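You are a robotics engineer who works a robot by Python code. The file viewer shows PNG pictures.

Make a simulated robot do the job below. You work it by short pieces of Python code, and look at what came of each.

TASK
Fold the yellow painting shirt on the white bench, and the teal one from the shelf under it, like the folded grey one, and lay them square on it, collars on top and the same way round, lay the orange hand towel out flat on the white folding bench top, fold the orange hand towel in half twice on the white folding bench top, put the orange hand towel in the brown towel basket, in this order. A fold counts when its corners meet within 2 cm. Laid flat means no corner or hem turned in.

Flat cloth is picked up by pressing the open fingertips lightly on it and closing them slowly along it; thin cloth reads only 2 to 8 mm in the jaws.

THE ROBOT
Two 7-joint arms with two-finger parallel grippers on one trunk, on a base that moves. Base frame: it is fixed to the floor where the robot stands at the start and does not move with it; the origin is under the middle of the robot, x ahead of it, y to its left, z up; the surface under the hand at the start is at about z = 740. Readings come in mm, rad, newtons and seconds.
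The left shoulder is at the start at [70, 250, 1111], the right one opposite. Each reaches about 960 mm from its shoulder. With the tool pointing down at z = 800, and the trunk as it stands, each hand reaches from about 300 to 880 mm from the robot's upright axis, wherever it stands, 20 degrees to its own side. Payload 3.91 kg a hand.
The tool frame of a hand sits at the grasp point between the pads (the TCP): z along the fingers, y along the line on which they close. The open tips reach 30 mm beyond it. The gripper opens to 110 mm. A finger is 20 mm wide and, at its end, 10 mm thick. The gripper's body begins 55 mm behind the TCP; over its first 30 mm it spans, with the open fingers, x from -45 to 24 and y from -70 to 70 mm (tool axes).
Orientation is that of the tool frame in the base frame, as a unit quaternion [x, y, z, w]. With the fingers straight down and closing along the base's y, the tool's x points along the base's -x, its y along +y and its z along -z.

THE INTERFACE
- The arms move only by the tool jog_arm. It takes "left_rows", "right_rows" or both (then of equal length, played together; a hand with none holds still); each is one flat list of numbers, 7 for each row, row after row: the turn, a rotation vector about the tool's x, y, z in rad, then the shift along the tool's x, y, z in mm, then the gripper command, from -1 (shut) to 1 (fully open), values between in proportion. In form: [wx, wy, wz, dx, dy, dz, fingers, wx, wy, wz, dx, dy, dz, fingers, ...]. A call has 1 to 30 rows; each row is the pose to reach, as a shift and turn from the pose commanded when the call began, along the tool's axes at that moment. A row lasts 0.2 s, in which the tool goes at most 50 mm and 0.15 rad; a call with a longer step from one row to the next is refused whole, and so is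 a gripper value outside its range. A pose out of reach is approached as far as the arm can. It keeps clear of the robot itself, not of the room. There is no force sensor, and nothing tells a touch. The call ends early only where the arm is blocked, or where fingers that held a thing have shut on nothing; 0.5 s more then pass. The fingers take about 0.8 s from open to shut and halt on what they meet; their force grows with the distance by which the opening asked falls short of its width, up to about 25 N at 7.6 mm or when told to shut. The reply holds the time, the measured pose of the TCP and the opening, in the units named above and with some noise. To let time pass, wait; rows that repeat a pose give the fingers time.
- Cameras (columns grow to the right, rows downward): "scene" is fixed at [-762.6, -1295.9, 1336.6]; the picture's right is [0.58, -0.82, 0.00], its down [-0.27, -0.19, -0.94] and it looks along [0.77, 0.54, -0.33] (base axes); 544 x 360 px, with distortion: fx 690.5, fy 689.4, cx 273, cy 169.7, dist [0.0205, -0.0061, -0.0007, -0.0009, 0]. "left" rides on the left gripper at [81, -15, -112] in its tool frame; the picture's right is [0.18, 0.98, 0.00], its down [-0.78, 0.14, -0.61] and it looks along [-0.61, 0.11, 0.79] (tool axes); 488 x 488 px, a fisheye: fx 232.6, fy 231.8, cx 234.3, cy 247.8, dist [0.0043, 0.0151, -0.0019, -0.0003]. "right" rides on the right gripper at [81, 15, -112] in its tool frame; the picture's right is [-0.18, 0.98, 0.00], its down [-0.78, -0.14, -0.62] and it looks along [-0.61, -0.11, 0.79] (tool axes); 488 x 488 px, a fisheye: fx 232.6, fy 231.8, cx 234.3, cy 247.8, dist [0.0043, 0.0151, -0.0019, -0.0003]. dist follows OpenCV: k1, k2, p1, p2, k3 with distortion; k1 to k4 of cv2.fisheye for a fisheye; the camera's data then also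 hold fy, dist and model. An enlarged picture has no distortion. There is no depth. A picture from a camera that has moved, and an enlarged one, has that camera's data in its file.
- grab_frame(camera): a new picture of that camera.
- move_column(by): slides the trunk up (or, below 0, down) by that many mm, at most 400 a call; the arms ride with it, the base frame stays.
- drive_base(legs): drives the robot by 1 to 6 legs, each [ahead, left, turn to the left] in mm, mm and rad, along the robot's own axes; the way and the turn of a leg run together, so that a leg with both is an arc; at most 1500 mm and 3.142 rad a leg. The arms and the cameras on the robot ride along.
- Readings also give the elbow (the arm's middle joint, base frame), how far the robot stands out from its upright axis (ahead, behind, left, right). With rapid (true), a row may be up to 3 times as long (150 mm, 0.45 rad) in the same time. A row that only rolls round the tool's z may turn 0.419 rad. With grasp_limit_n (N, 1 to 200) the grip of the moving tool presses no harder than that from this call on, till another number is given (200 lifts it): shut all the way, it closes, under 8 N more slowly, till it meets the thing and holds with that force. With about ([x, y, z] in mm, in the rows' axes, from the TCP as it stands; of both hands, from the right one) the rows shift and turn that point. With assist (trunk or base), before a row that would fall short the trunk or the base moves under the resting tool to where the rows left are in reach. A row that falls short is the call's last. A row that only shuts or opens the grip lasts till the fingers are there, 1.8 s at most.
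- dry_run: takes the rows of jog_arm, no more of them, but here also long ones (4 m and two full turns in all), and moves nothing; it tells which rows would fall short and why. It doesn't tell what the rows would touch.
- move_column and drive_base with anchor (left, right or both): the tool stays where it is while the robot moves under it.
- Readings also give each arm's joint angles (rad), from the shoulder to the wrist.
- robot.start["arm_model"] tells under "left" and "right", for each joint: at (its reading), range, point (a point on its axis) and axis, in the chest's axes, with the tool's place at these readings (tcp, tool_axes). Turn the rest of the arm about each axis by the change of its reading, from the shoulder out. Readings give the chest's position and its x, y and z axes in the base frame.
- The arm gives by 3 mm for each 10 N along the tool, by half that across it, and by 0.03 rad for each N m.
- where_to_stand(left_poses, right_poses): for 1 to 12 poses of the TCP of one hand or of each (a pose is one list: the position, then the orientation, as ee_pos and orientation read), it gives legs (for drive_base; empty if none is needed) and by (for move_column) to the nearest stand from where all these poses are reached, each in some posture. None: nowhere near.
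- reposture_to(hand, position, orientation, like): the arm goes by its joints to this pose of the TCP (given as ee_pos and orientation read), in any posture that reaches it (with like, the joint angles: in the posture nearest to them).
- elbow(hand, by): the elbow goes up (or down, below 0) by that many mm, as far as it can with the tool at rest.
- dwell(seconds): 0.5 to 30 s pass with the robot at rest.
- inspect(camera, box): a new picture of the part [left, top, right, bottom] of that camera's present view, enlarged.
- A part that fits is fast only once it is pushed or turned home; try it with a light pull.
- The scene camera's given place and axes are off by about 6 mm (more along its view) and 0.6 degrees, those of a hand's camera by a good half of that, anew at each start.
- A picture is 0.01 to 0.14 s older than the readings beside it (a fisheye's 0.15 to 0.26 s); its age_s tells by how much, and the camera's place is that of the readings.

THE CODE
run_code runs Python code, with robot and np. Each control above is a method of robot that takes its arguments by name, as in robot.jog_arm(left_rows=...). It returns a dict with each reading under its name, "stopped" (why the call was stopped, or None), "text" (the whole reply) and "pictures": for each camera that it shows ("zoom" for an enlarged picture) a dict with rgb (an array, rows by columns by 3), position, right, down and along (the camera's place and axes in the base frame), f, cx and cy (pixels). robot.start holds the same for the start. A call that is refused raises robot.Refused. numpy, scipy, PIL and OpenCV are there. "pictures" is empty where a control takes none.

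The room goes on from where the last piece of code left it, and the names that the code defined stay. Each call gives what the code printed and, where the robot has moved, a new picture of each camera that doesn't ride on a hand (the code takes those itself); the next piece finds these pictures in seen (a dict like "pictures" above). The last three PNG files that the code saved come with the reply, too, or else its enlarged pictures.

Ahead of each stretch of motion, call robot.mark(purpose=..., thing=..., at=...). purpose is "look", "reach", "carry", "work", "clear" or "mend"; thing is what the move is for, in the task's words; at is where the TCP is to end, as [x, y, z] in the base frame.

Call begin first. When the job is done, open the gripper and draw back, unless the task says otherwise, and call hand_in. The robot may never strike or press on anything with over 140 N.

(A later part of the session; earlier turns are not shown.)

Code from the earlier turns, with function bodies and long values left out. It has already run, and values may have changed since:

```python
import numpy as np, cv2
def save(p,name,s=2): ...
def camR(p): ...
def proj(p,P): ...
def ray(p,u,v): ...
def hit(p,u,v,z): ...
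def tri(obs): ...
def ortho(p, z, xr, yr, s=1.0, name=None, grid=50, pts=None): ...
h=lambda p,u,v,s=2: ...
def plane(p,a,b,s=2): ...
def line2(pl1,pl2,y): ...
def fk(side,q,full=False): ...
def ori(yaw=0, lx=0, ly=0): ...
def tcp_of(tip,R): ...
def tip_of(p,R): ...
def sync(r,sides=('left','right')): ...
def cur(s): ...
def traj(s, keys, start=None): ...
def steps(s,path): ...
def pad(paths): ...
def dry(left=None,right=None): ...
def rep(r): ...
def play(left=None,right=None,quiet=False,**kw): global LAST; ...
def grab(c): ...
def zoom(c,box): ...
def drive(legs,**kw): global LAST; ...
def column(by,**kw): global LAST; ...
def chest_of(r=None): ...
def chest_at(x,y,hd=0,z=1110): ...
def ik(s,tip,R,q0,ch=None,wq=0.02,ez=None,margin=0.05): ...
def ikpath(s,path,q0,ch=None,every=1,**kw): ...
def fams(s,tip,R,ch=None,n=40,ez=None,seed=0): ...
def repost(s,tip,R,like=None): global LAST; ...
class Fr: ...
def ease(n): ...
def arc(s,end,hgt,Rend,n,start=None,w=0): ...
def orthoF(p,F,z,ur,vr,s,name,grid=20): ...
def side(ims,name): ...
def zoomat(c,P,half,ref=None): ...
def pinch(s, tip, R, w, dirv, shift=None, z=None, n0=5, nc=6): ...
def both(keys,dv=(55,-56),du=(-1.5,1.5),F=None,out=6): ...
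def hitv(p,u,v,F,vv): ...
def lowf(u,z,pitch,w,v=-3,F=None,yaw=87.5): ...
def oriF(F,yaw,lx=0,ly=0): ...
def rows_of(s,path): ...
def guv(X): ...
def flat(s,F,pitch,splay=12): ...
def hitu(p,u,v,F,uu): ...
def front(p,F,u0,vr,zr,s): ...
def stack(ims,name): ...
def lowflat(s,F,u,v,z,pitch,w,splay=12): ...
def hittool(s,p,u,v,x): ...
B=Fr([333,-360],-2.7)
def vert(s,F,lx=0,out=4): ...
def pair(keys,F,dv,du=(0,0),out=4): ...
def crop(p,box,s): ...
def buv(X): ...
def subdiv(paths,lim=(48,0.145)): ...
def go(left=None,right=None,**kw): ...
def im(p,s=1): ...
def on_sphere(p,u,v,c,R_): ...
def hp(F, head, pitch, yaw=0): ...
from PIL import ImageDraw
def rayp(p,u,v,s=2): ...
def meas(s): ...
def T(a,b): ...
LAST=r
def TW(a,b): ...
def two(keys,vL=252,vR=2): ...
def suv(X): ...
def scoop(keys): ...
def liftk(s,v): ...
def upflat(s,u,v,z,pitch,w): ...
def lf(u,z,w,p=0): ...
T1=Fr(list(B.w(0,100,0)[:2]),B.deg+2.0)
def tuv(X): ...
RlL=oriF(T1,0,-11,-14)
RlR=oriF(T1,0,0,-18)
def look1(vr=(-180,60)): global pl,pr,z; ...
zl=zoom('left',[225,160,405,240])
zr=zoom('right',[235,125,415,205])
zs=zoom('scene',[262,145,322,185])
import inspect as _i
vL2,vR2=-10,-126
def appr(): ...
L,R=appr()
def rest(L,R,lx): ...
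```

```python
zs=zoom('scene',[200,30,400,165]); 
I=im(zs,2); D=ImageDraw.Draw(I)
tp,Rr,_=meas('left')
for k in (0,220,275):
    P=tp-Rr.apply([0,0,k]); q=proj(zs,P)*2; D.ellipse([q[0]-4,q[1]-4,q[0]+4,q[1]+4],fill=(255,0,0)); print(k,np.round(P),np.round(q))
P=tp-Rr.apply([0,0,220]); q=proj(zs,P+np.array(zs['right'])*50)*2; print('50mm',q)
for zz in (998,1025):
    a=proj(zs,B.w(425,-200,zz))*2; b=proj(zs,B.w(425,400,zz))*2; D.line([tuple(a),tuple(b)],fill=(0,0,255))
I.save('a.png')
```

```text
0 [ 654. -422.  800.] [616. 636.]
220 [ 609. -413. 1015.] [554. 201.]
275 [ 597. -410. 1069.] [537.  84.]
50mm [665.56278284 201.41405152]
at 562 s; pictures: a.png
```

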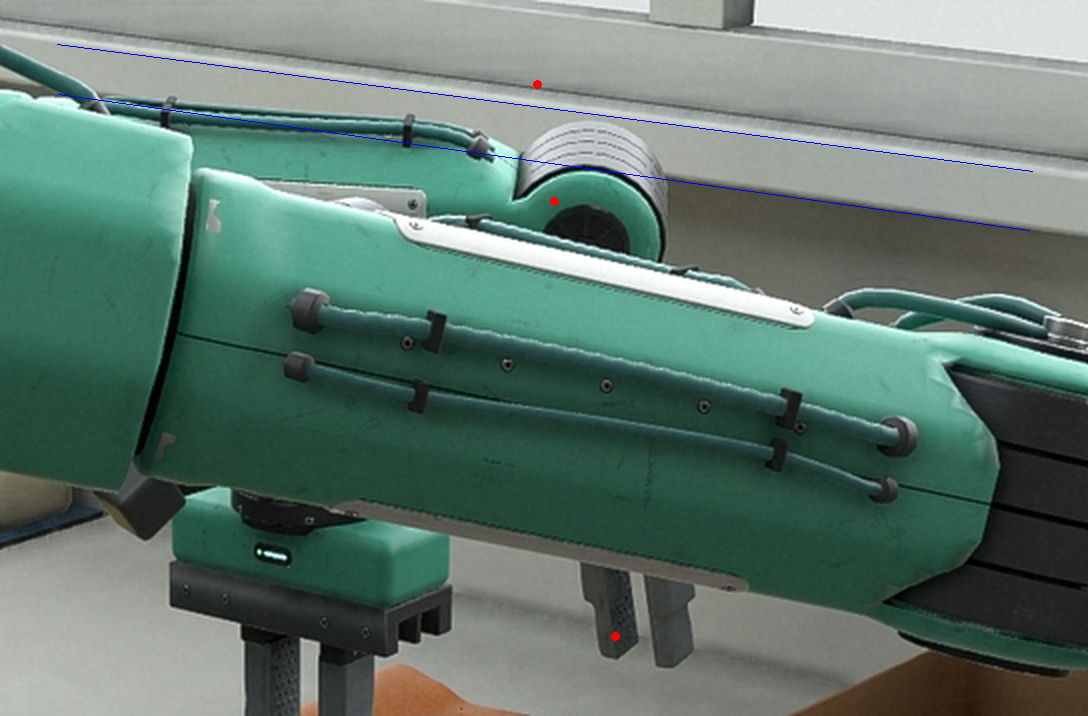

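```python
L=traj('left',[(5,T1.w(305,-70,812),oriF(T1,-40,-4,4),28),(7,T1.w(317,vL2,781),vert('left',T1,8,5),34)])
R=traj('right',[(5,T1.w(170,-160,820),oriF(T1,40,3,-3),28),(7,T1.w(324,vR2,781),vert('right',T1,8,5),34)])
robot.mark(purpose='reach',thing='orange hand towel far edge',at=[float(x) for x in tcp_of(*L[-1][:2])])
r=go(L,R)
pl=grab('left'); pr=grab('right')
side([im(pl,2),im(pr,2)],'a.png')
a=orthoF(pl,T1,750,(240,380),(-180,40),4,None); b=orthoF(pr,T1,750,(240,380),(-180,40),4,None); side([a,b],'c.png')
z=zoom('scene',[180,130,330,220]); save(z,'b.png',2)
```

```text
rows 12 {'left': [23.914, 0.141], 'right': [32.398, 0.14]}
every row is in reach
left tip [ 654.7 -273.4  780.7] err [ 0.1  0.6 -0.3] rot err 0.002 w 33.3 q [ 1.36  0.04 -1.44  0.81  1.49 -1.55 -0.83] elb [ 400.  -14. 1029.]
right tip [ 659.7 -389.3  781.1] err [-0.4  0.7  0.1] rot err 0.005 w 34.5 q [ 1.35  0.34 -1.44  1.03  1.52 -1.56 -0.88] elb [ 385. -626. 1029.]
t 565.3 base [-59.9, -266.0, 0.0] chest [-55.7, -264.0, 1110.0] stopped None
at 565 s; pictures: scene, a.png, c.png, b.png
```

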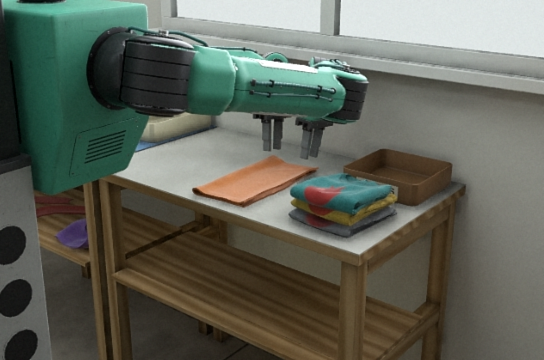

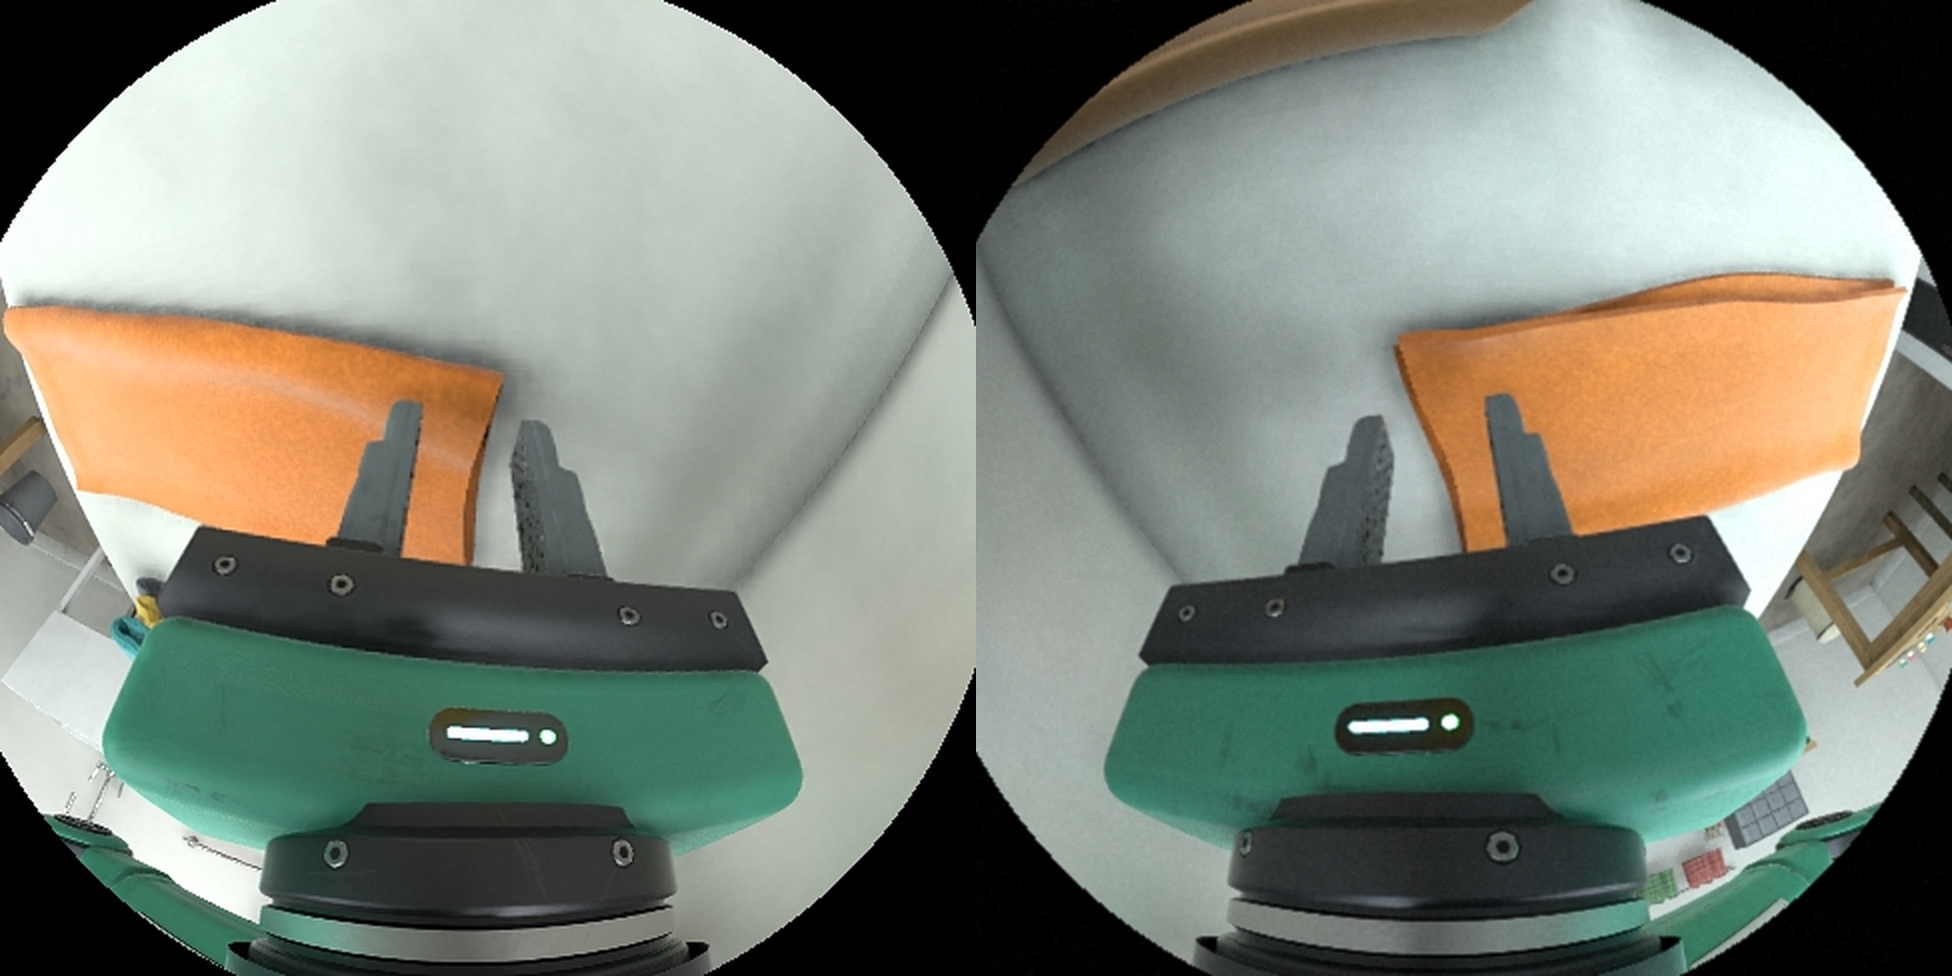

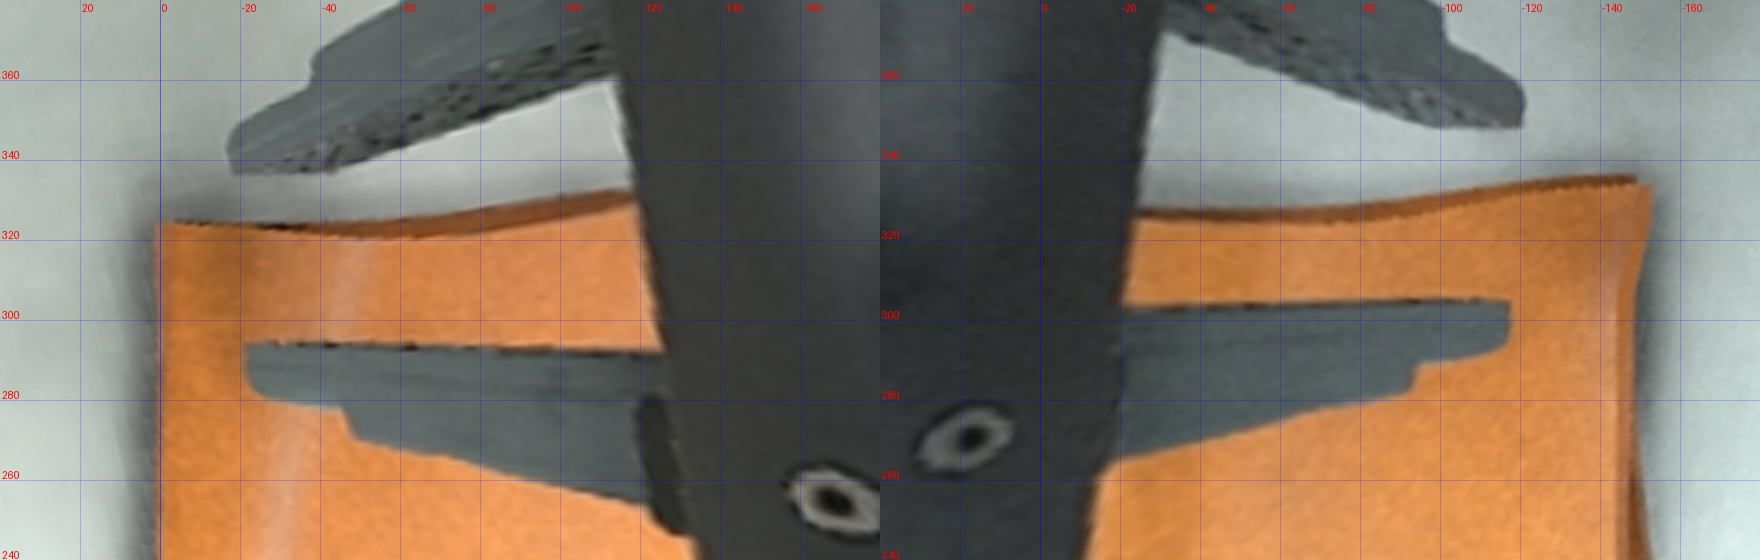

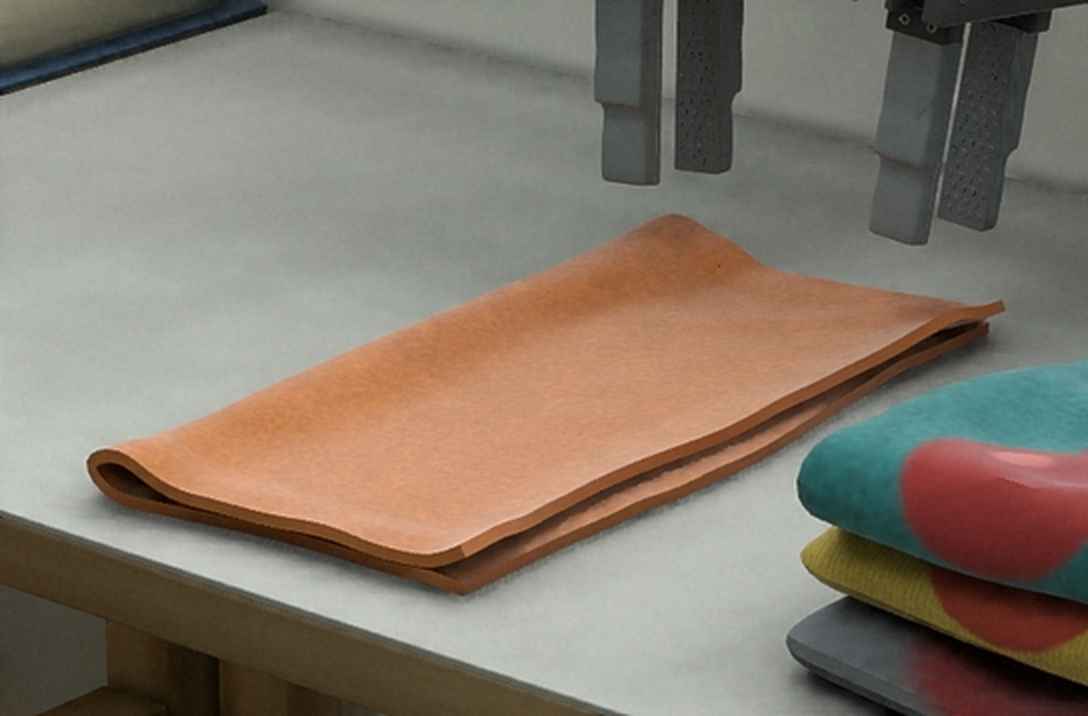

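```python
vL2,vR2=-14,-130
def pin2(s,uedge,v):
    R=vert(s,T1,11,4); ui=uedge-27
    return traj(s,[(2,T1.w(ui+17,v,760),vert(s,T1,10,4),34),(2,T1.w(ui+17,v,747),R,34),(2,T1.w(ui+13,v,746.5),R,26),(4,T1.w(ui+6,v,749),R,12),(1,None,None,0),(1,None,None,0)])
L=pin2('left',324,vL2); R=pin2('right',335,vR2)
robot.mark(purpose='reach',thing='orange hand towel far edge',at=[float(x) for x in tcp_of(*L[-1][:2])])
r=go(L,R)
pl=grab('left'); pr=grab('right')
side([im(pl,2),im(pr,2)],'a.png')
zl=zoom('left',[180,150,300,270]); zr=zoom('right',[170,150,290,270]); side([im(zl,1.6),im(zr,1.6)],'c.png')
z=zoom('scene',[245,130,325,185]); save(z,'b.png',2)
```

```text
rows 12 {'left': [12.814, 0.019], 'right': [12.735, 0.019]}
every row is in reach
left tip [ 641.  -277.7  749. ] err [0.5 0.1 0. ] rot err 0.007 w 7.5 q [ 1.31  0.01 -1.45  0.76  1.48 -1.56 -0.84] elb [ 395.  -28. 1012.]
right tip [ 650.  -393.3  749.9] err [-0.1  0.6  0.9] rot err 0.004 w 4.5 q [ 1.32  0.32 -1.47  0.97  1.53 -1.56 -0.91] elb [ 385. -618. 1017.]
t 568.8 base [-59.9, -266.0, 0.0] chest [-56.0, -264.3, 1110.8] stopped None
at 569 s; pictures: scene, a.png, c.png, b.png
```

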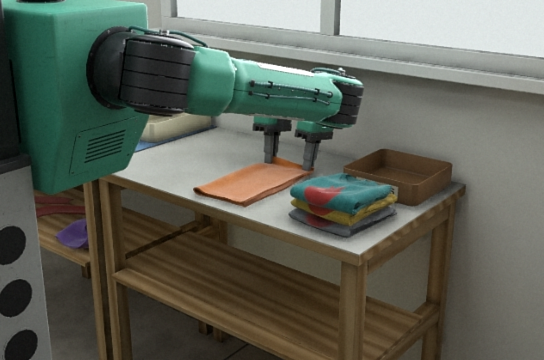

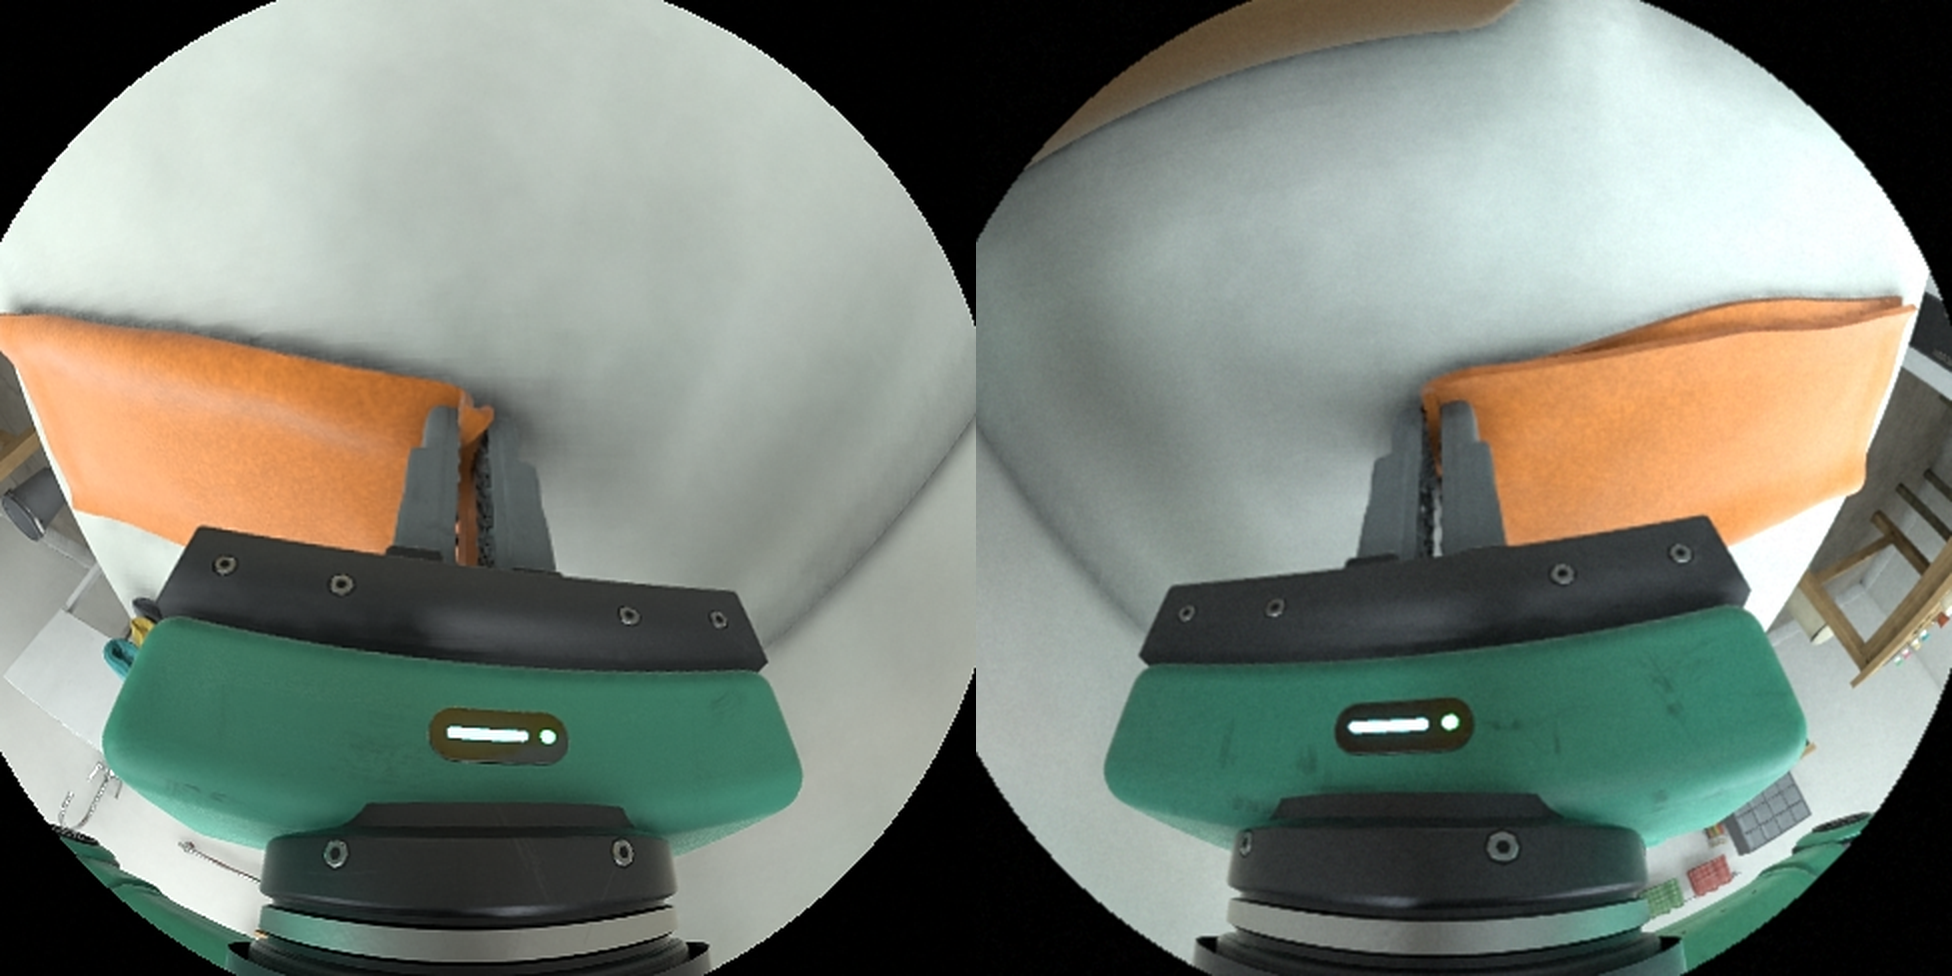

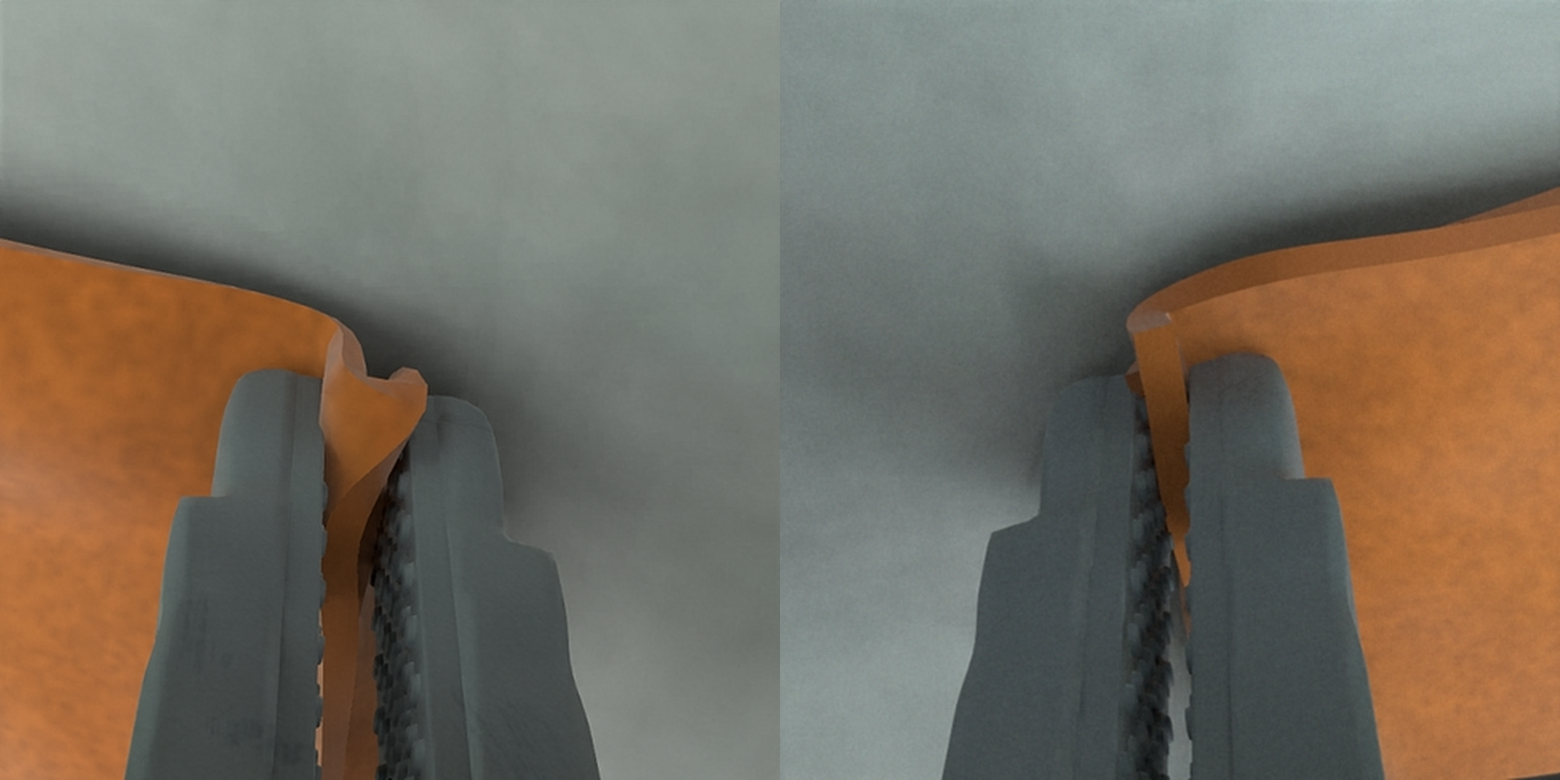

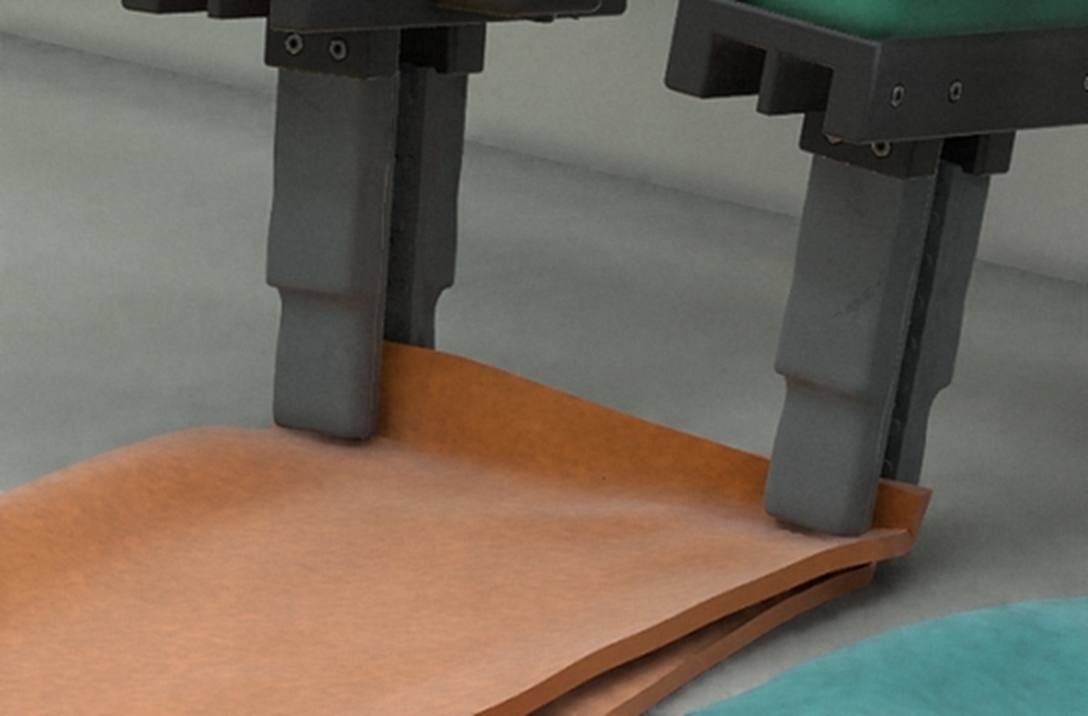

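```python
z=zoom('scene',[295,160,325,180]); save(z,'a.png',2)
zr=zoom('right',[205,178,255,228]); save(zr,'b.png',2)
z4=zoom('scene',[180,130,330,220]); save(z4,'c.png',2)
```

```text
at 569 s; pictures: a.png, b.png, c.png
```

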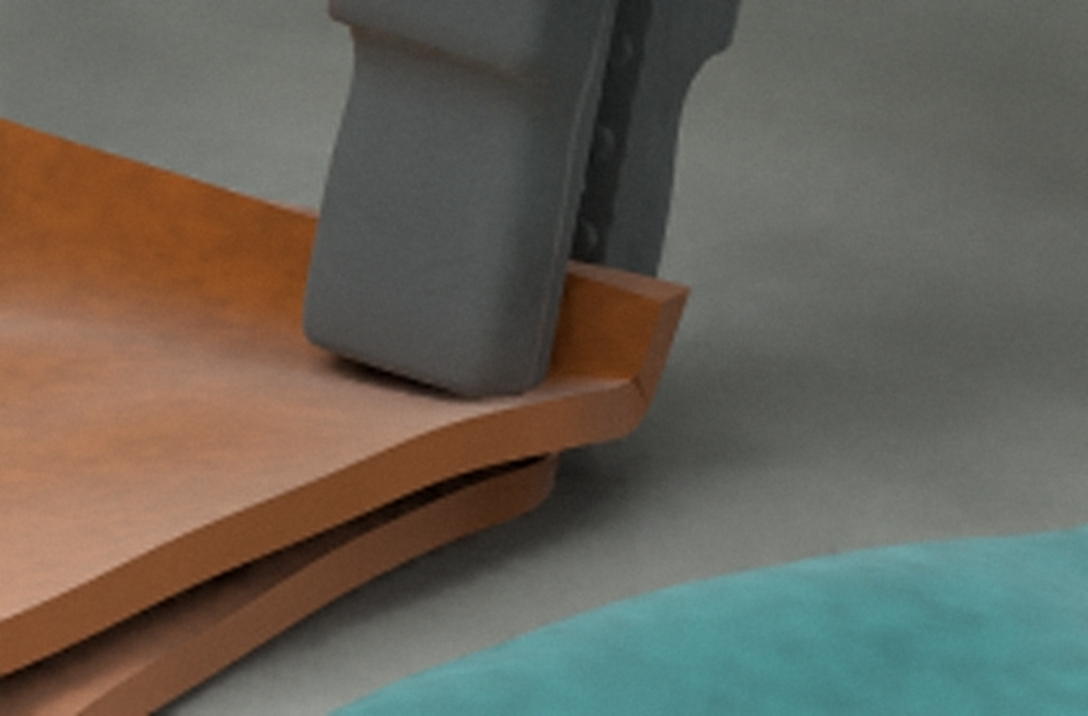

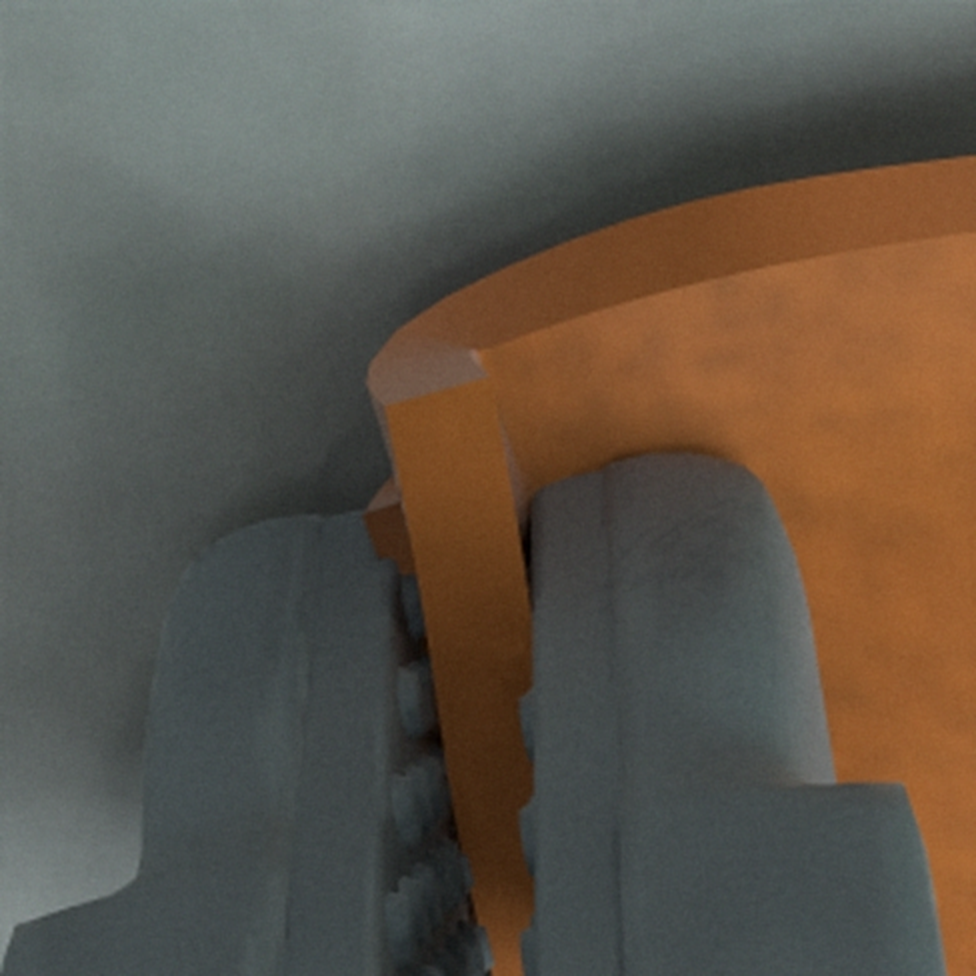

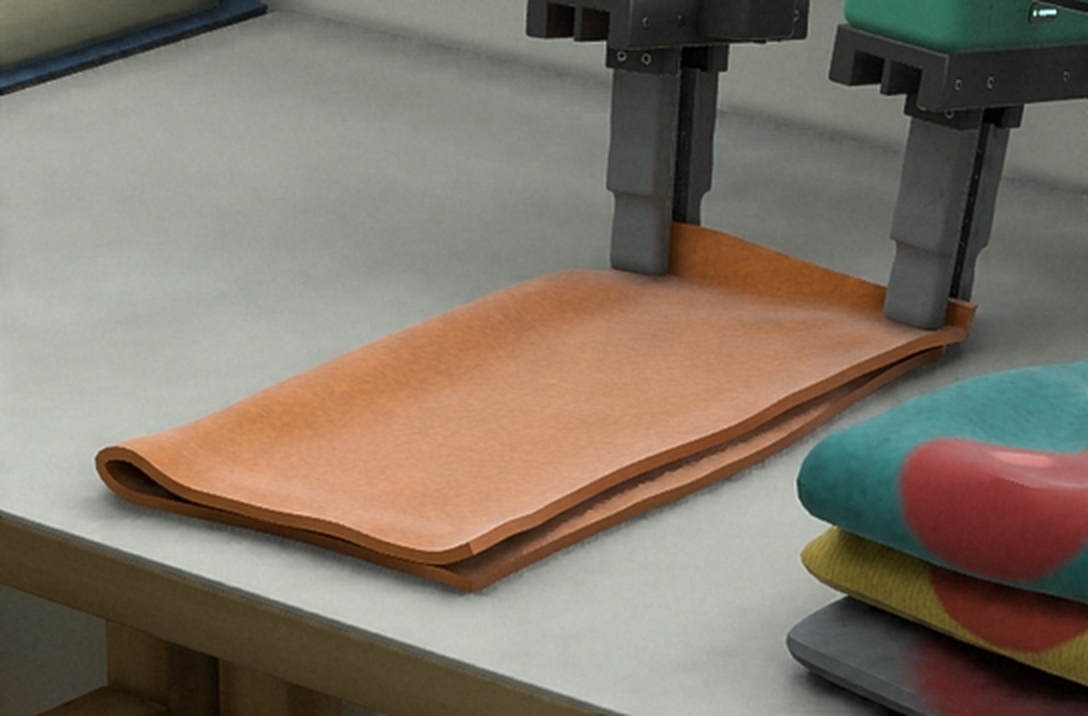

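```python
robot.mark(purpose='work',thing='orange hand towel second fold',at=[float(x) for x in tcp_of(T1.w(60,-20,765),vert('left',T1,-35,4))])
L=traj('left',[(1,T1.w(303,vL2,757),vert('left',T1,10,4),0),(2,T1.w(297,vL2,785),vert('left',T1,6,4),0)])
R=traj('right',[(1,T1.w(314,vR2,757),vert('right',T1,10,4),0),(2,T1.w(308,vR2,785),vert('right',T1,6,4),0)])
r=go(L,R)
zl=zoom('left',[180,150,300,270]); zr=zoom('right',[170,150,290,270]); side([im(zl,1.6),im(zr,1.6)],'c.png')
z=zoom('scene',[285,145,325,180]); save(z,'b.png',2)
z4=zoom('scene',[180,125,330,220]); save(z4,'a.png',2)
```

```text
rows 3 {'left': [17.116, 0.035], 'right': [17.116, 0.035]}
every row is in reach
left tip [ 635.1 -277.5  785.1] err [0.6 0.2 0.1] rot err 0.003 w 7.5 q [ 1.36  0.1  -1.47  0.98  1.47 -1.53 -0.72] elb [ 399.    7. 1030.]
right tip [ 643.7 -393.2  785.6] err [-0.4  0.7  0.6] rot err 0.005 w 4.2 q [ 1.35  0.39 -1.45  1.15  1.5  -1.54 -0.81] elb [ 379. -646. 1031.]
t 569.9 base [-59.9, -266.0, 0.0] chest [-55.8, -264.4, 1110.7] stopped None
at 570 s; pictures: scene, c.png, b.png, a.png
```

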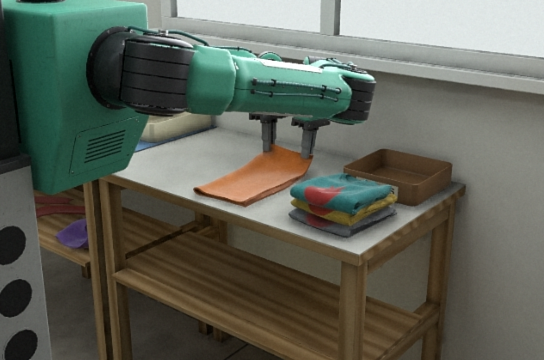

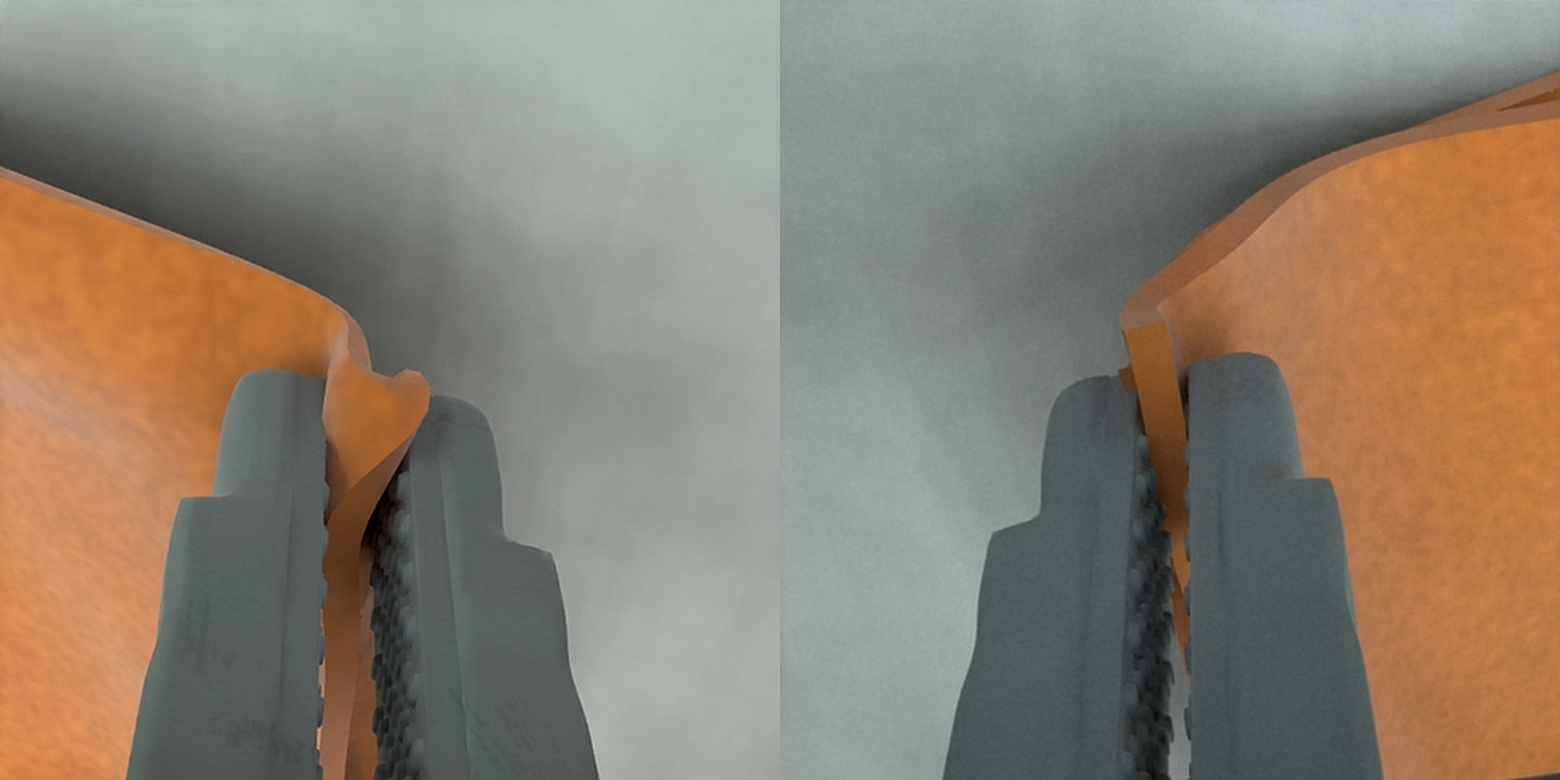

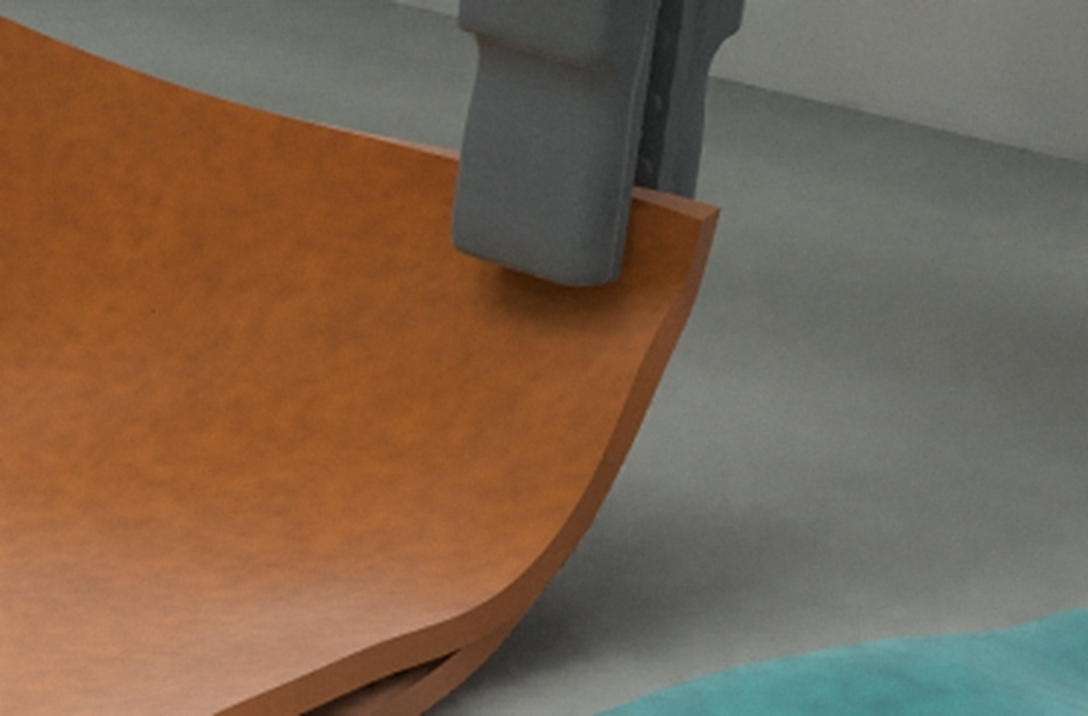

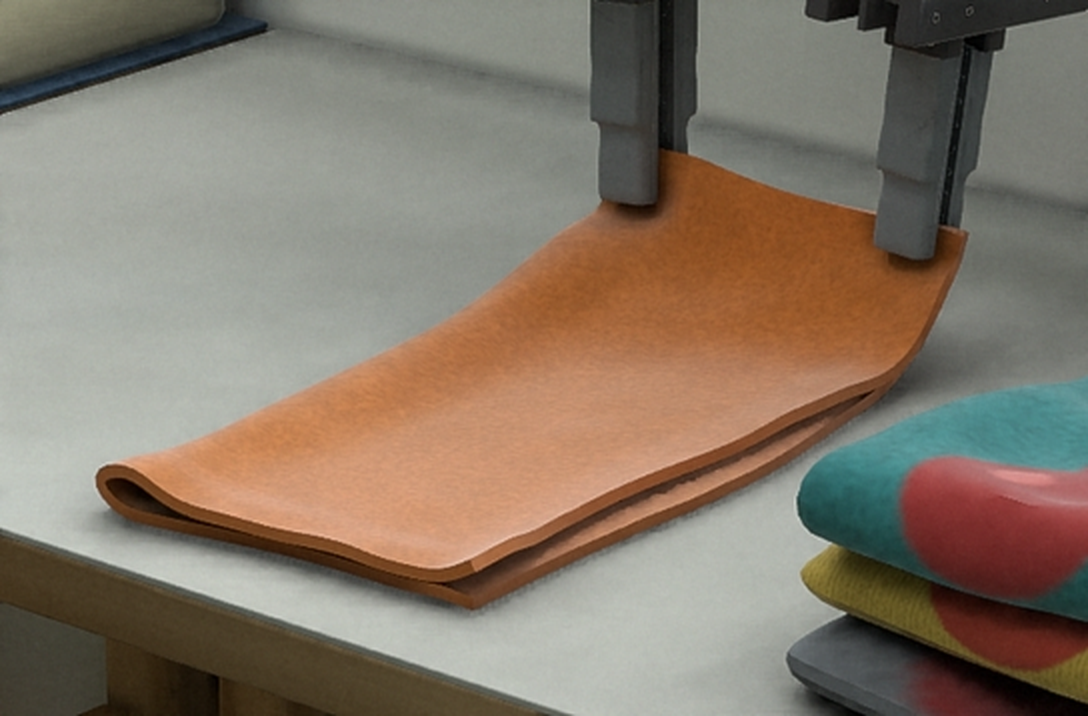

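```python
kR=[(298,808,3),(280,830,0),(252,849,-4),(218,860,-8),(184,862,-12),(152,858,-16),(128,850,-20),(106,838,-24),(89,823,-27),(76,806,-30),(66,790,-33)]
kL=[(287,806,3),(270,826,0),(243,843,-4),(211,852,-8),(178,854,-12),(147,850,-16),(125,843,-20),(105,832,-24),(89,818,-27),(77,803,-30),(68,789,-33)]
n=len(kR)
L=[(T1.w(u,vL2-4*(i+1)/n,z_),vert('left',T1,lx,4),0) for i,(u,z_,lx) in enumerate(kL)]
R=[(T1.w(u,vR2-4*(i+1)/n,z_),vert('right',T1,lx,4),0) for i,(u,z_,lx) in enumerate(kR)]
r=go(L,R)
def look2():
    global pl,pr,z
    pl=grab('left'); pr=grab('right')
    side([im(pl,2),im(pr,2)],'a.png'); 
    z=zoom('scene',[185,145,305,220]); save(z,'b.png',2)
    a=orthoF(pl,T1,752,(0,220),(-180,40),4,None); b=orthoF(pr,T1,752,(0,220),(-180,40),4,None); side([a,b],'c.png')
look2()
```

```text
rows 11 {'left': [35.196, 0.07], 'right': [37.659, 0.07]}
every row is in reach
left tip [ 405.2 -279.1  789.1] err [-0.3 -0.1  0.1] rot err 0.004 w 6.6 q [ 1.32  0.31 -1.77  2.17  0.65 -1.6   0.32] elb [ 381.   94. 1013.]
right tip [ 401.1 -394.5  789.4] err [-1.   0.4 -0.6] rot err 0.006 w 3.9 q [ 1.2   0.77 -1.67  2.4   0.53 -1.52  0.12] elb [ 290. -777. 1000.]
t 572.5 base [-59.9, -266.0, 0.0] chest [-57.6, -264.6, 1111.2] stopped None
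at 572 s; pictures: scene, a.png, b.png, c.png
```

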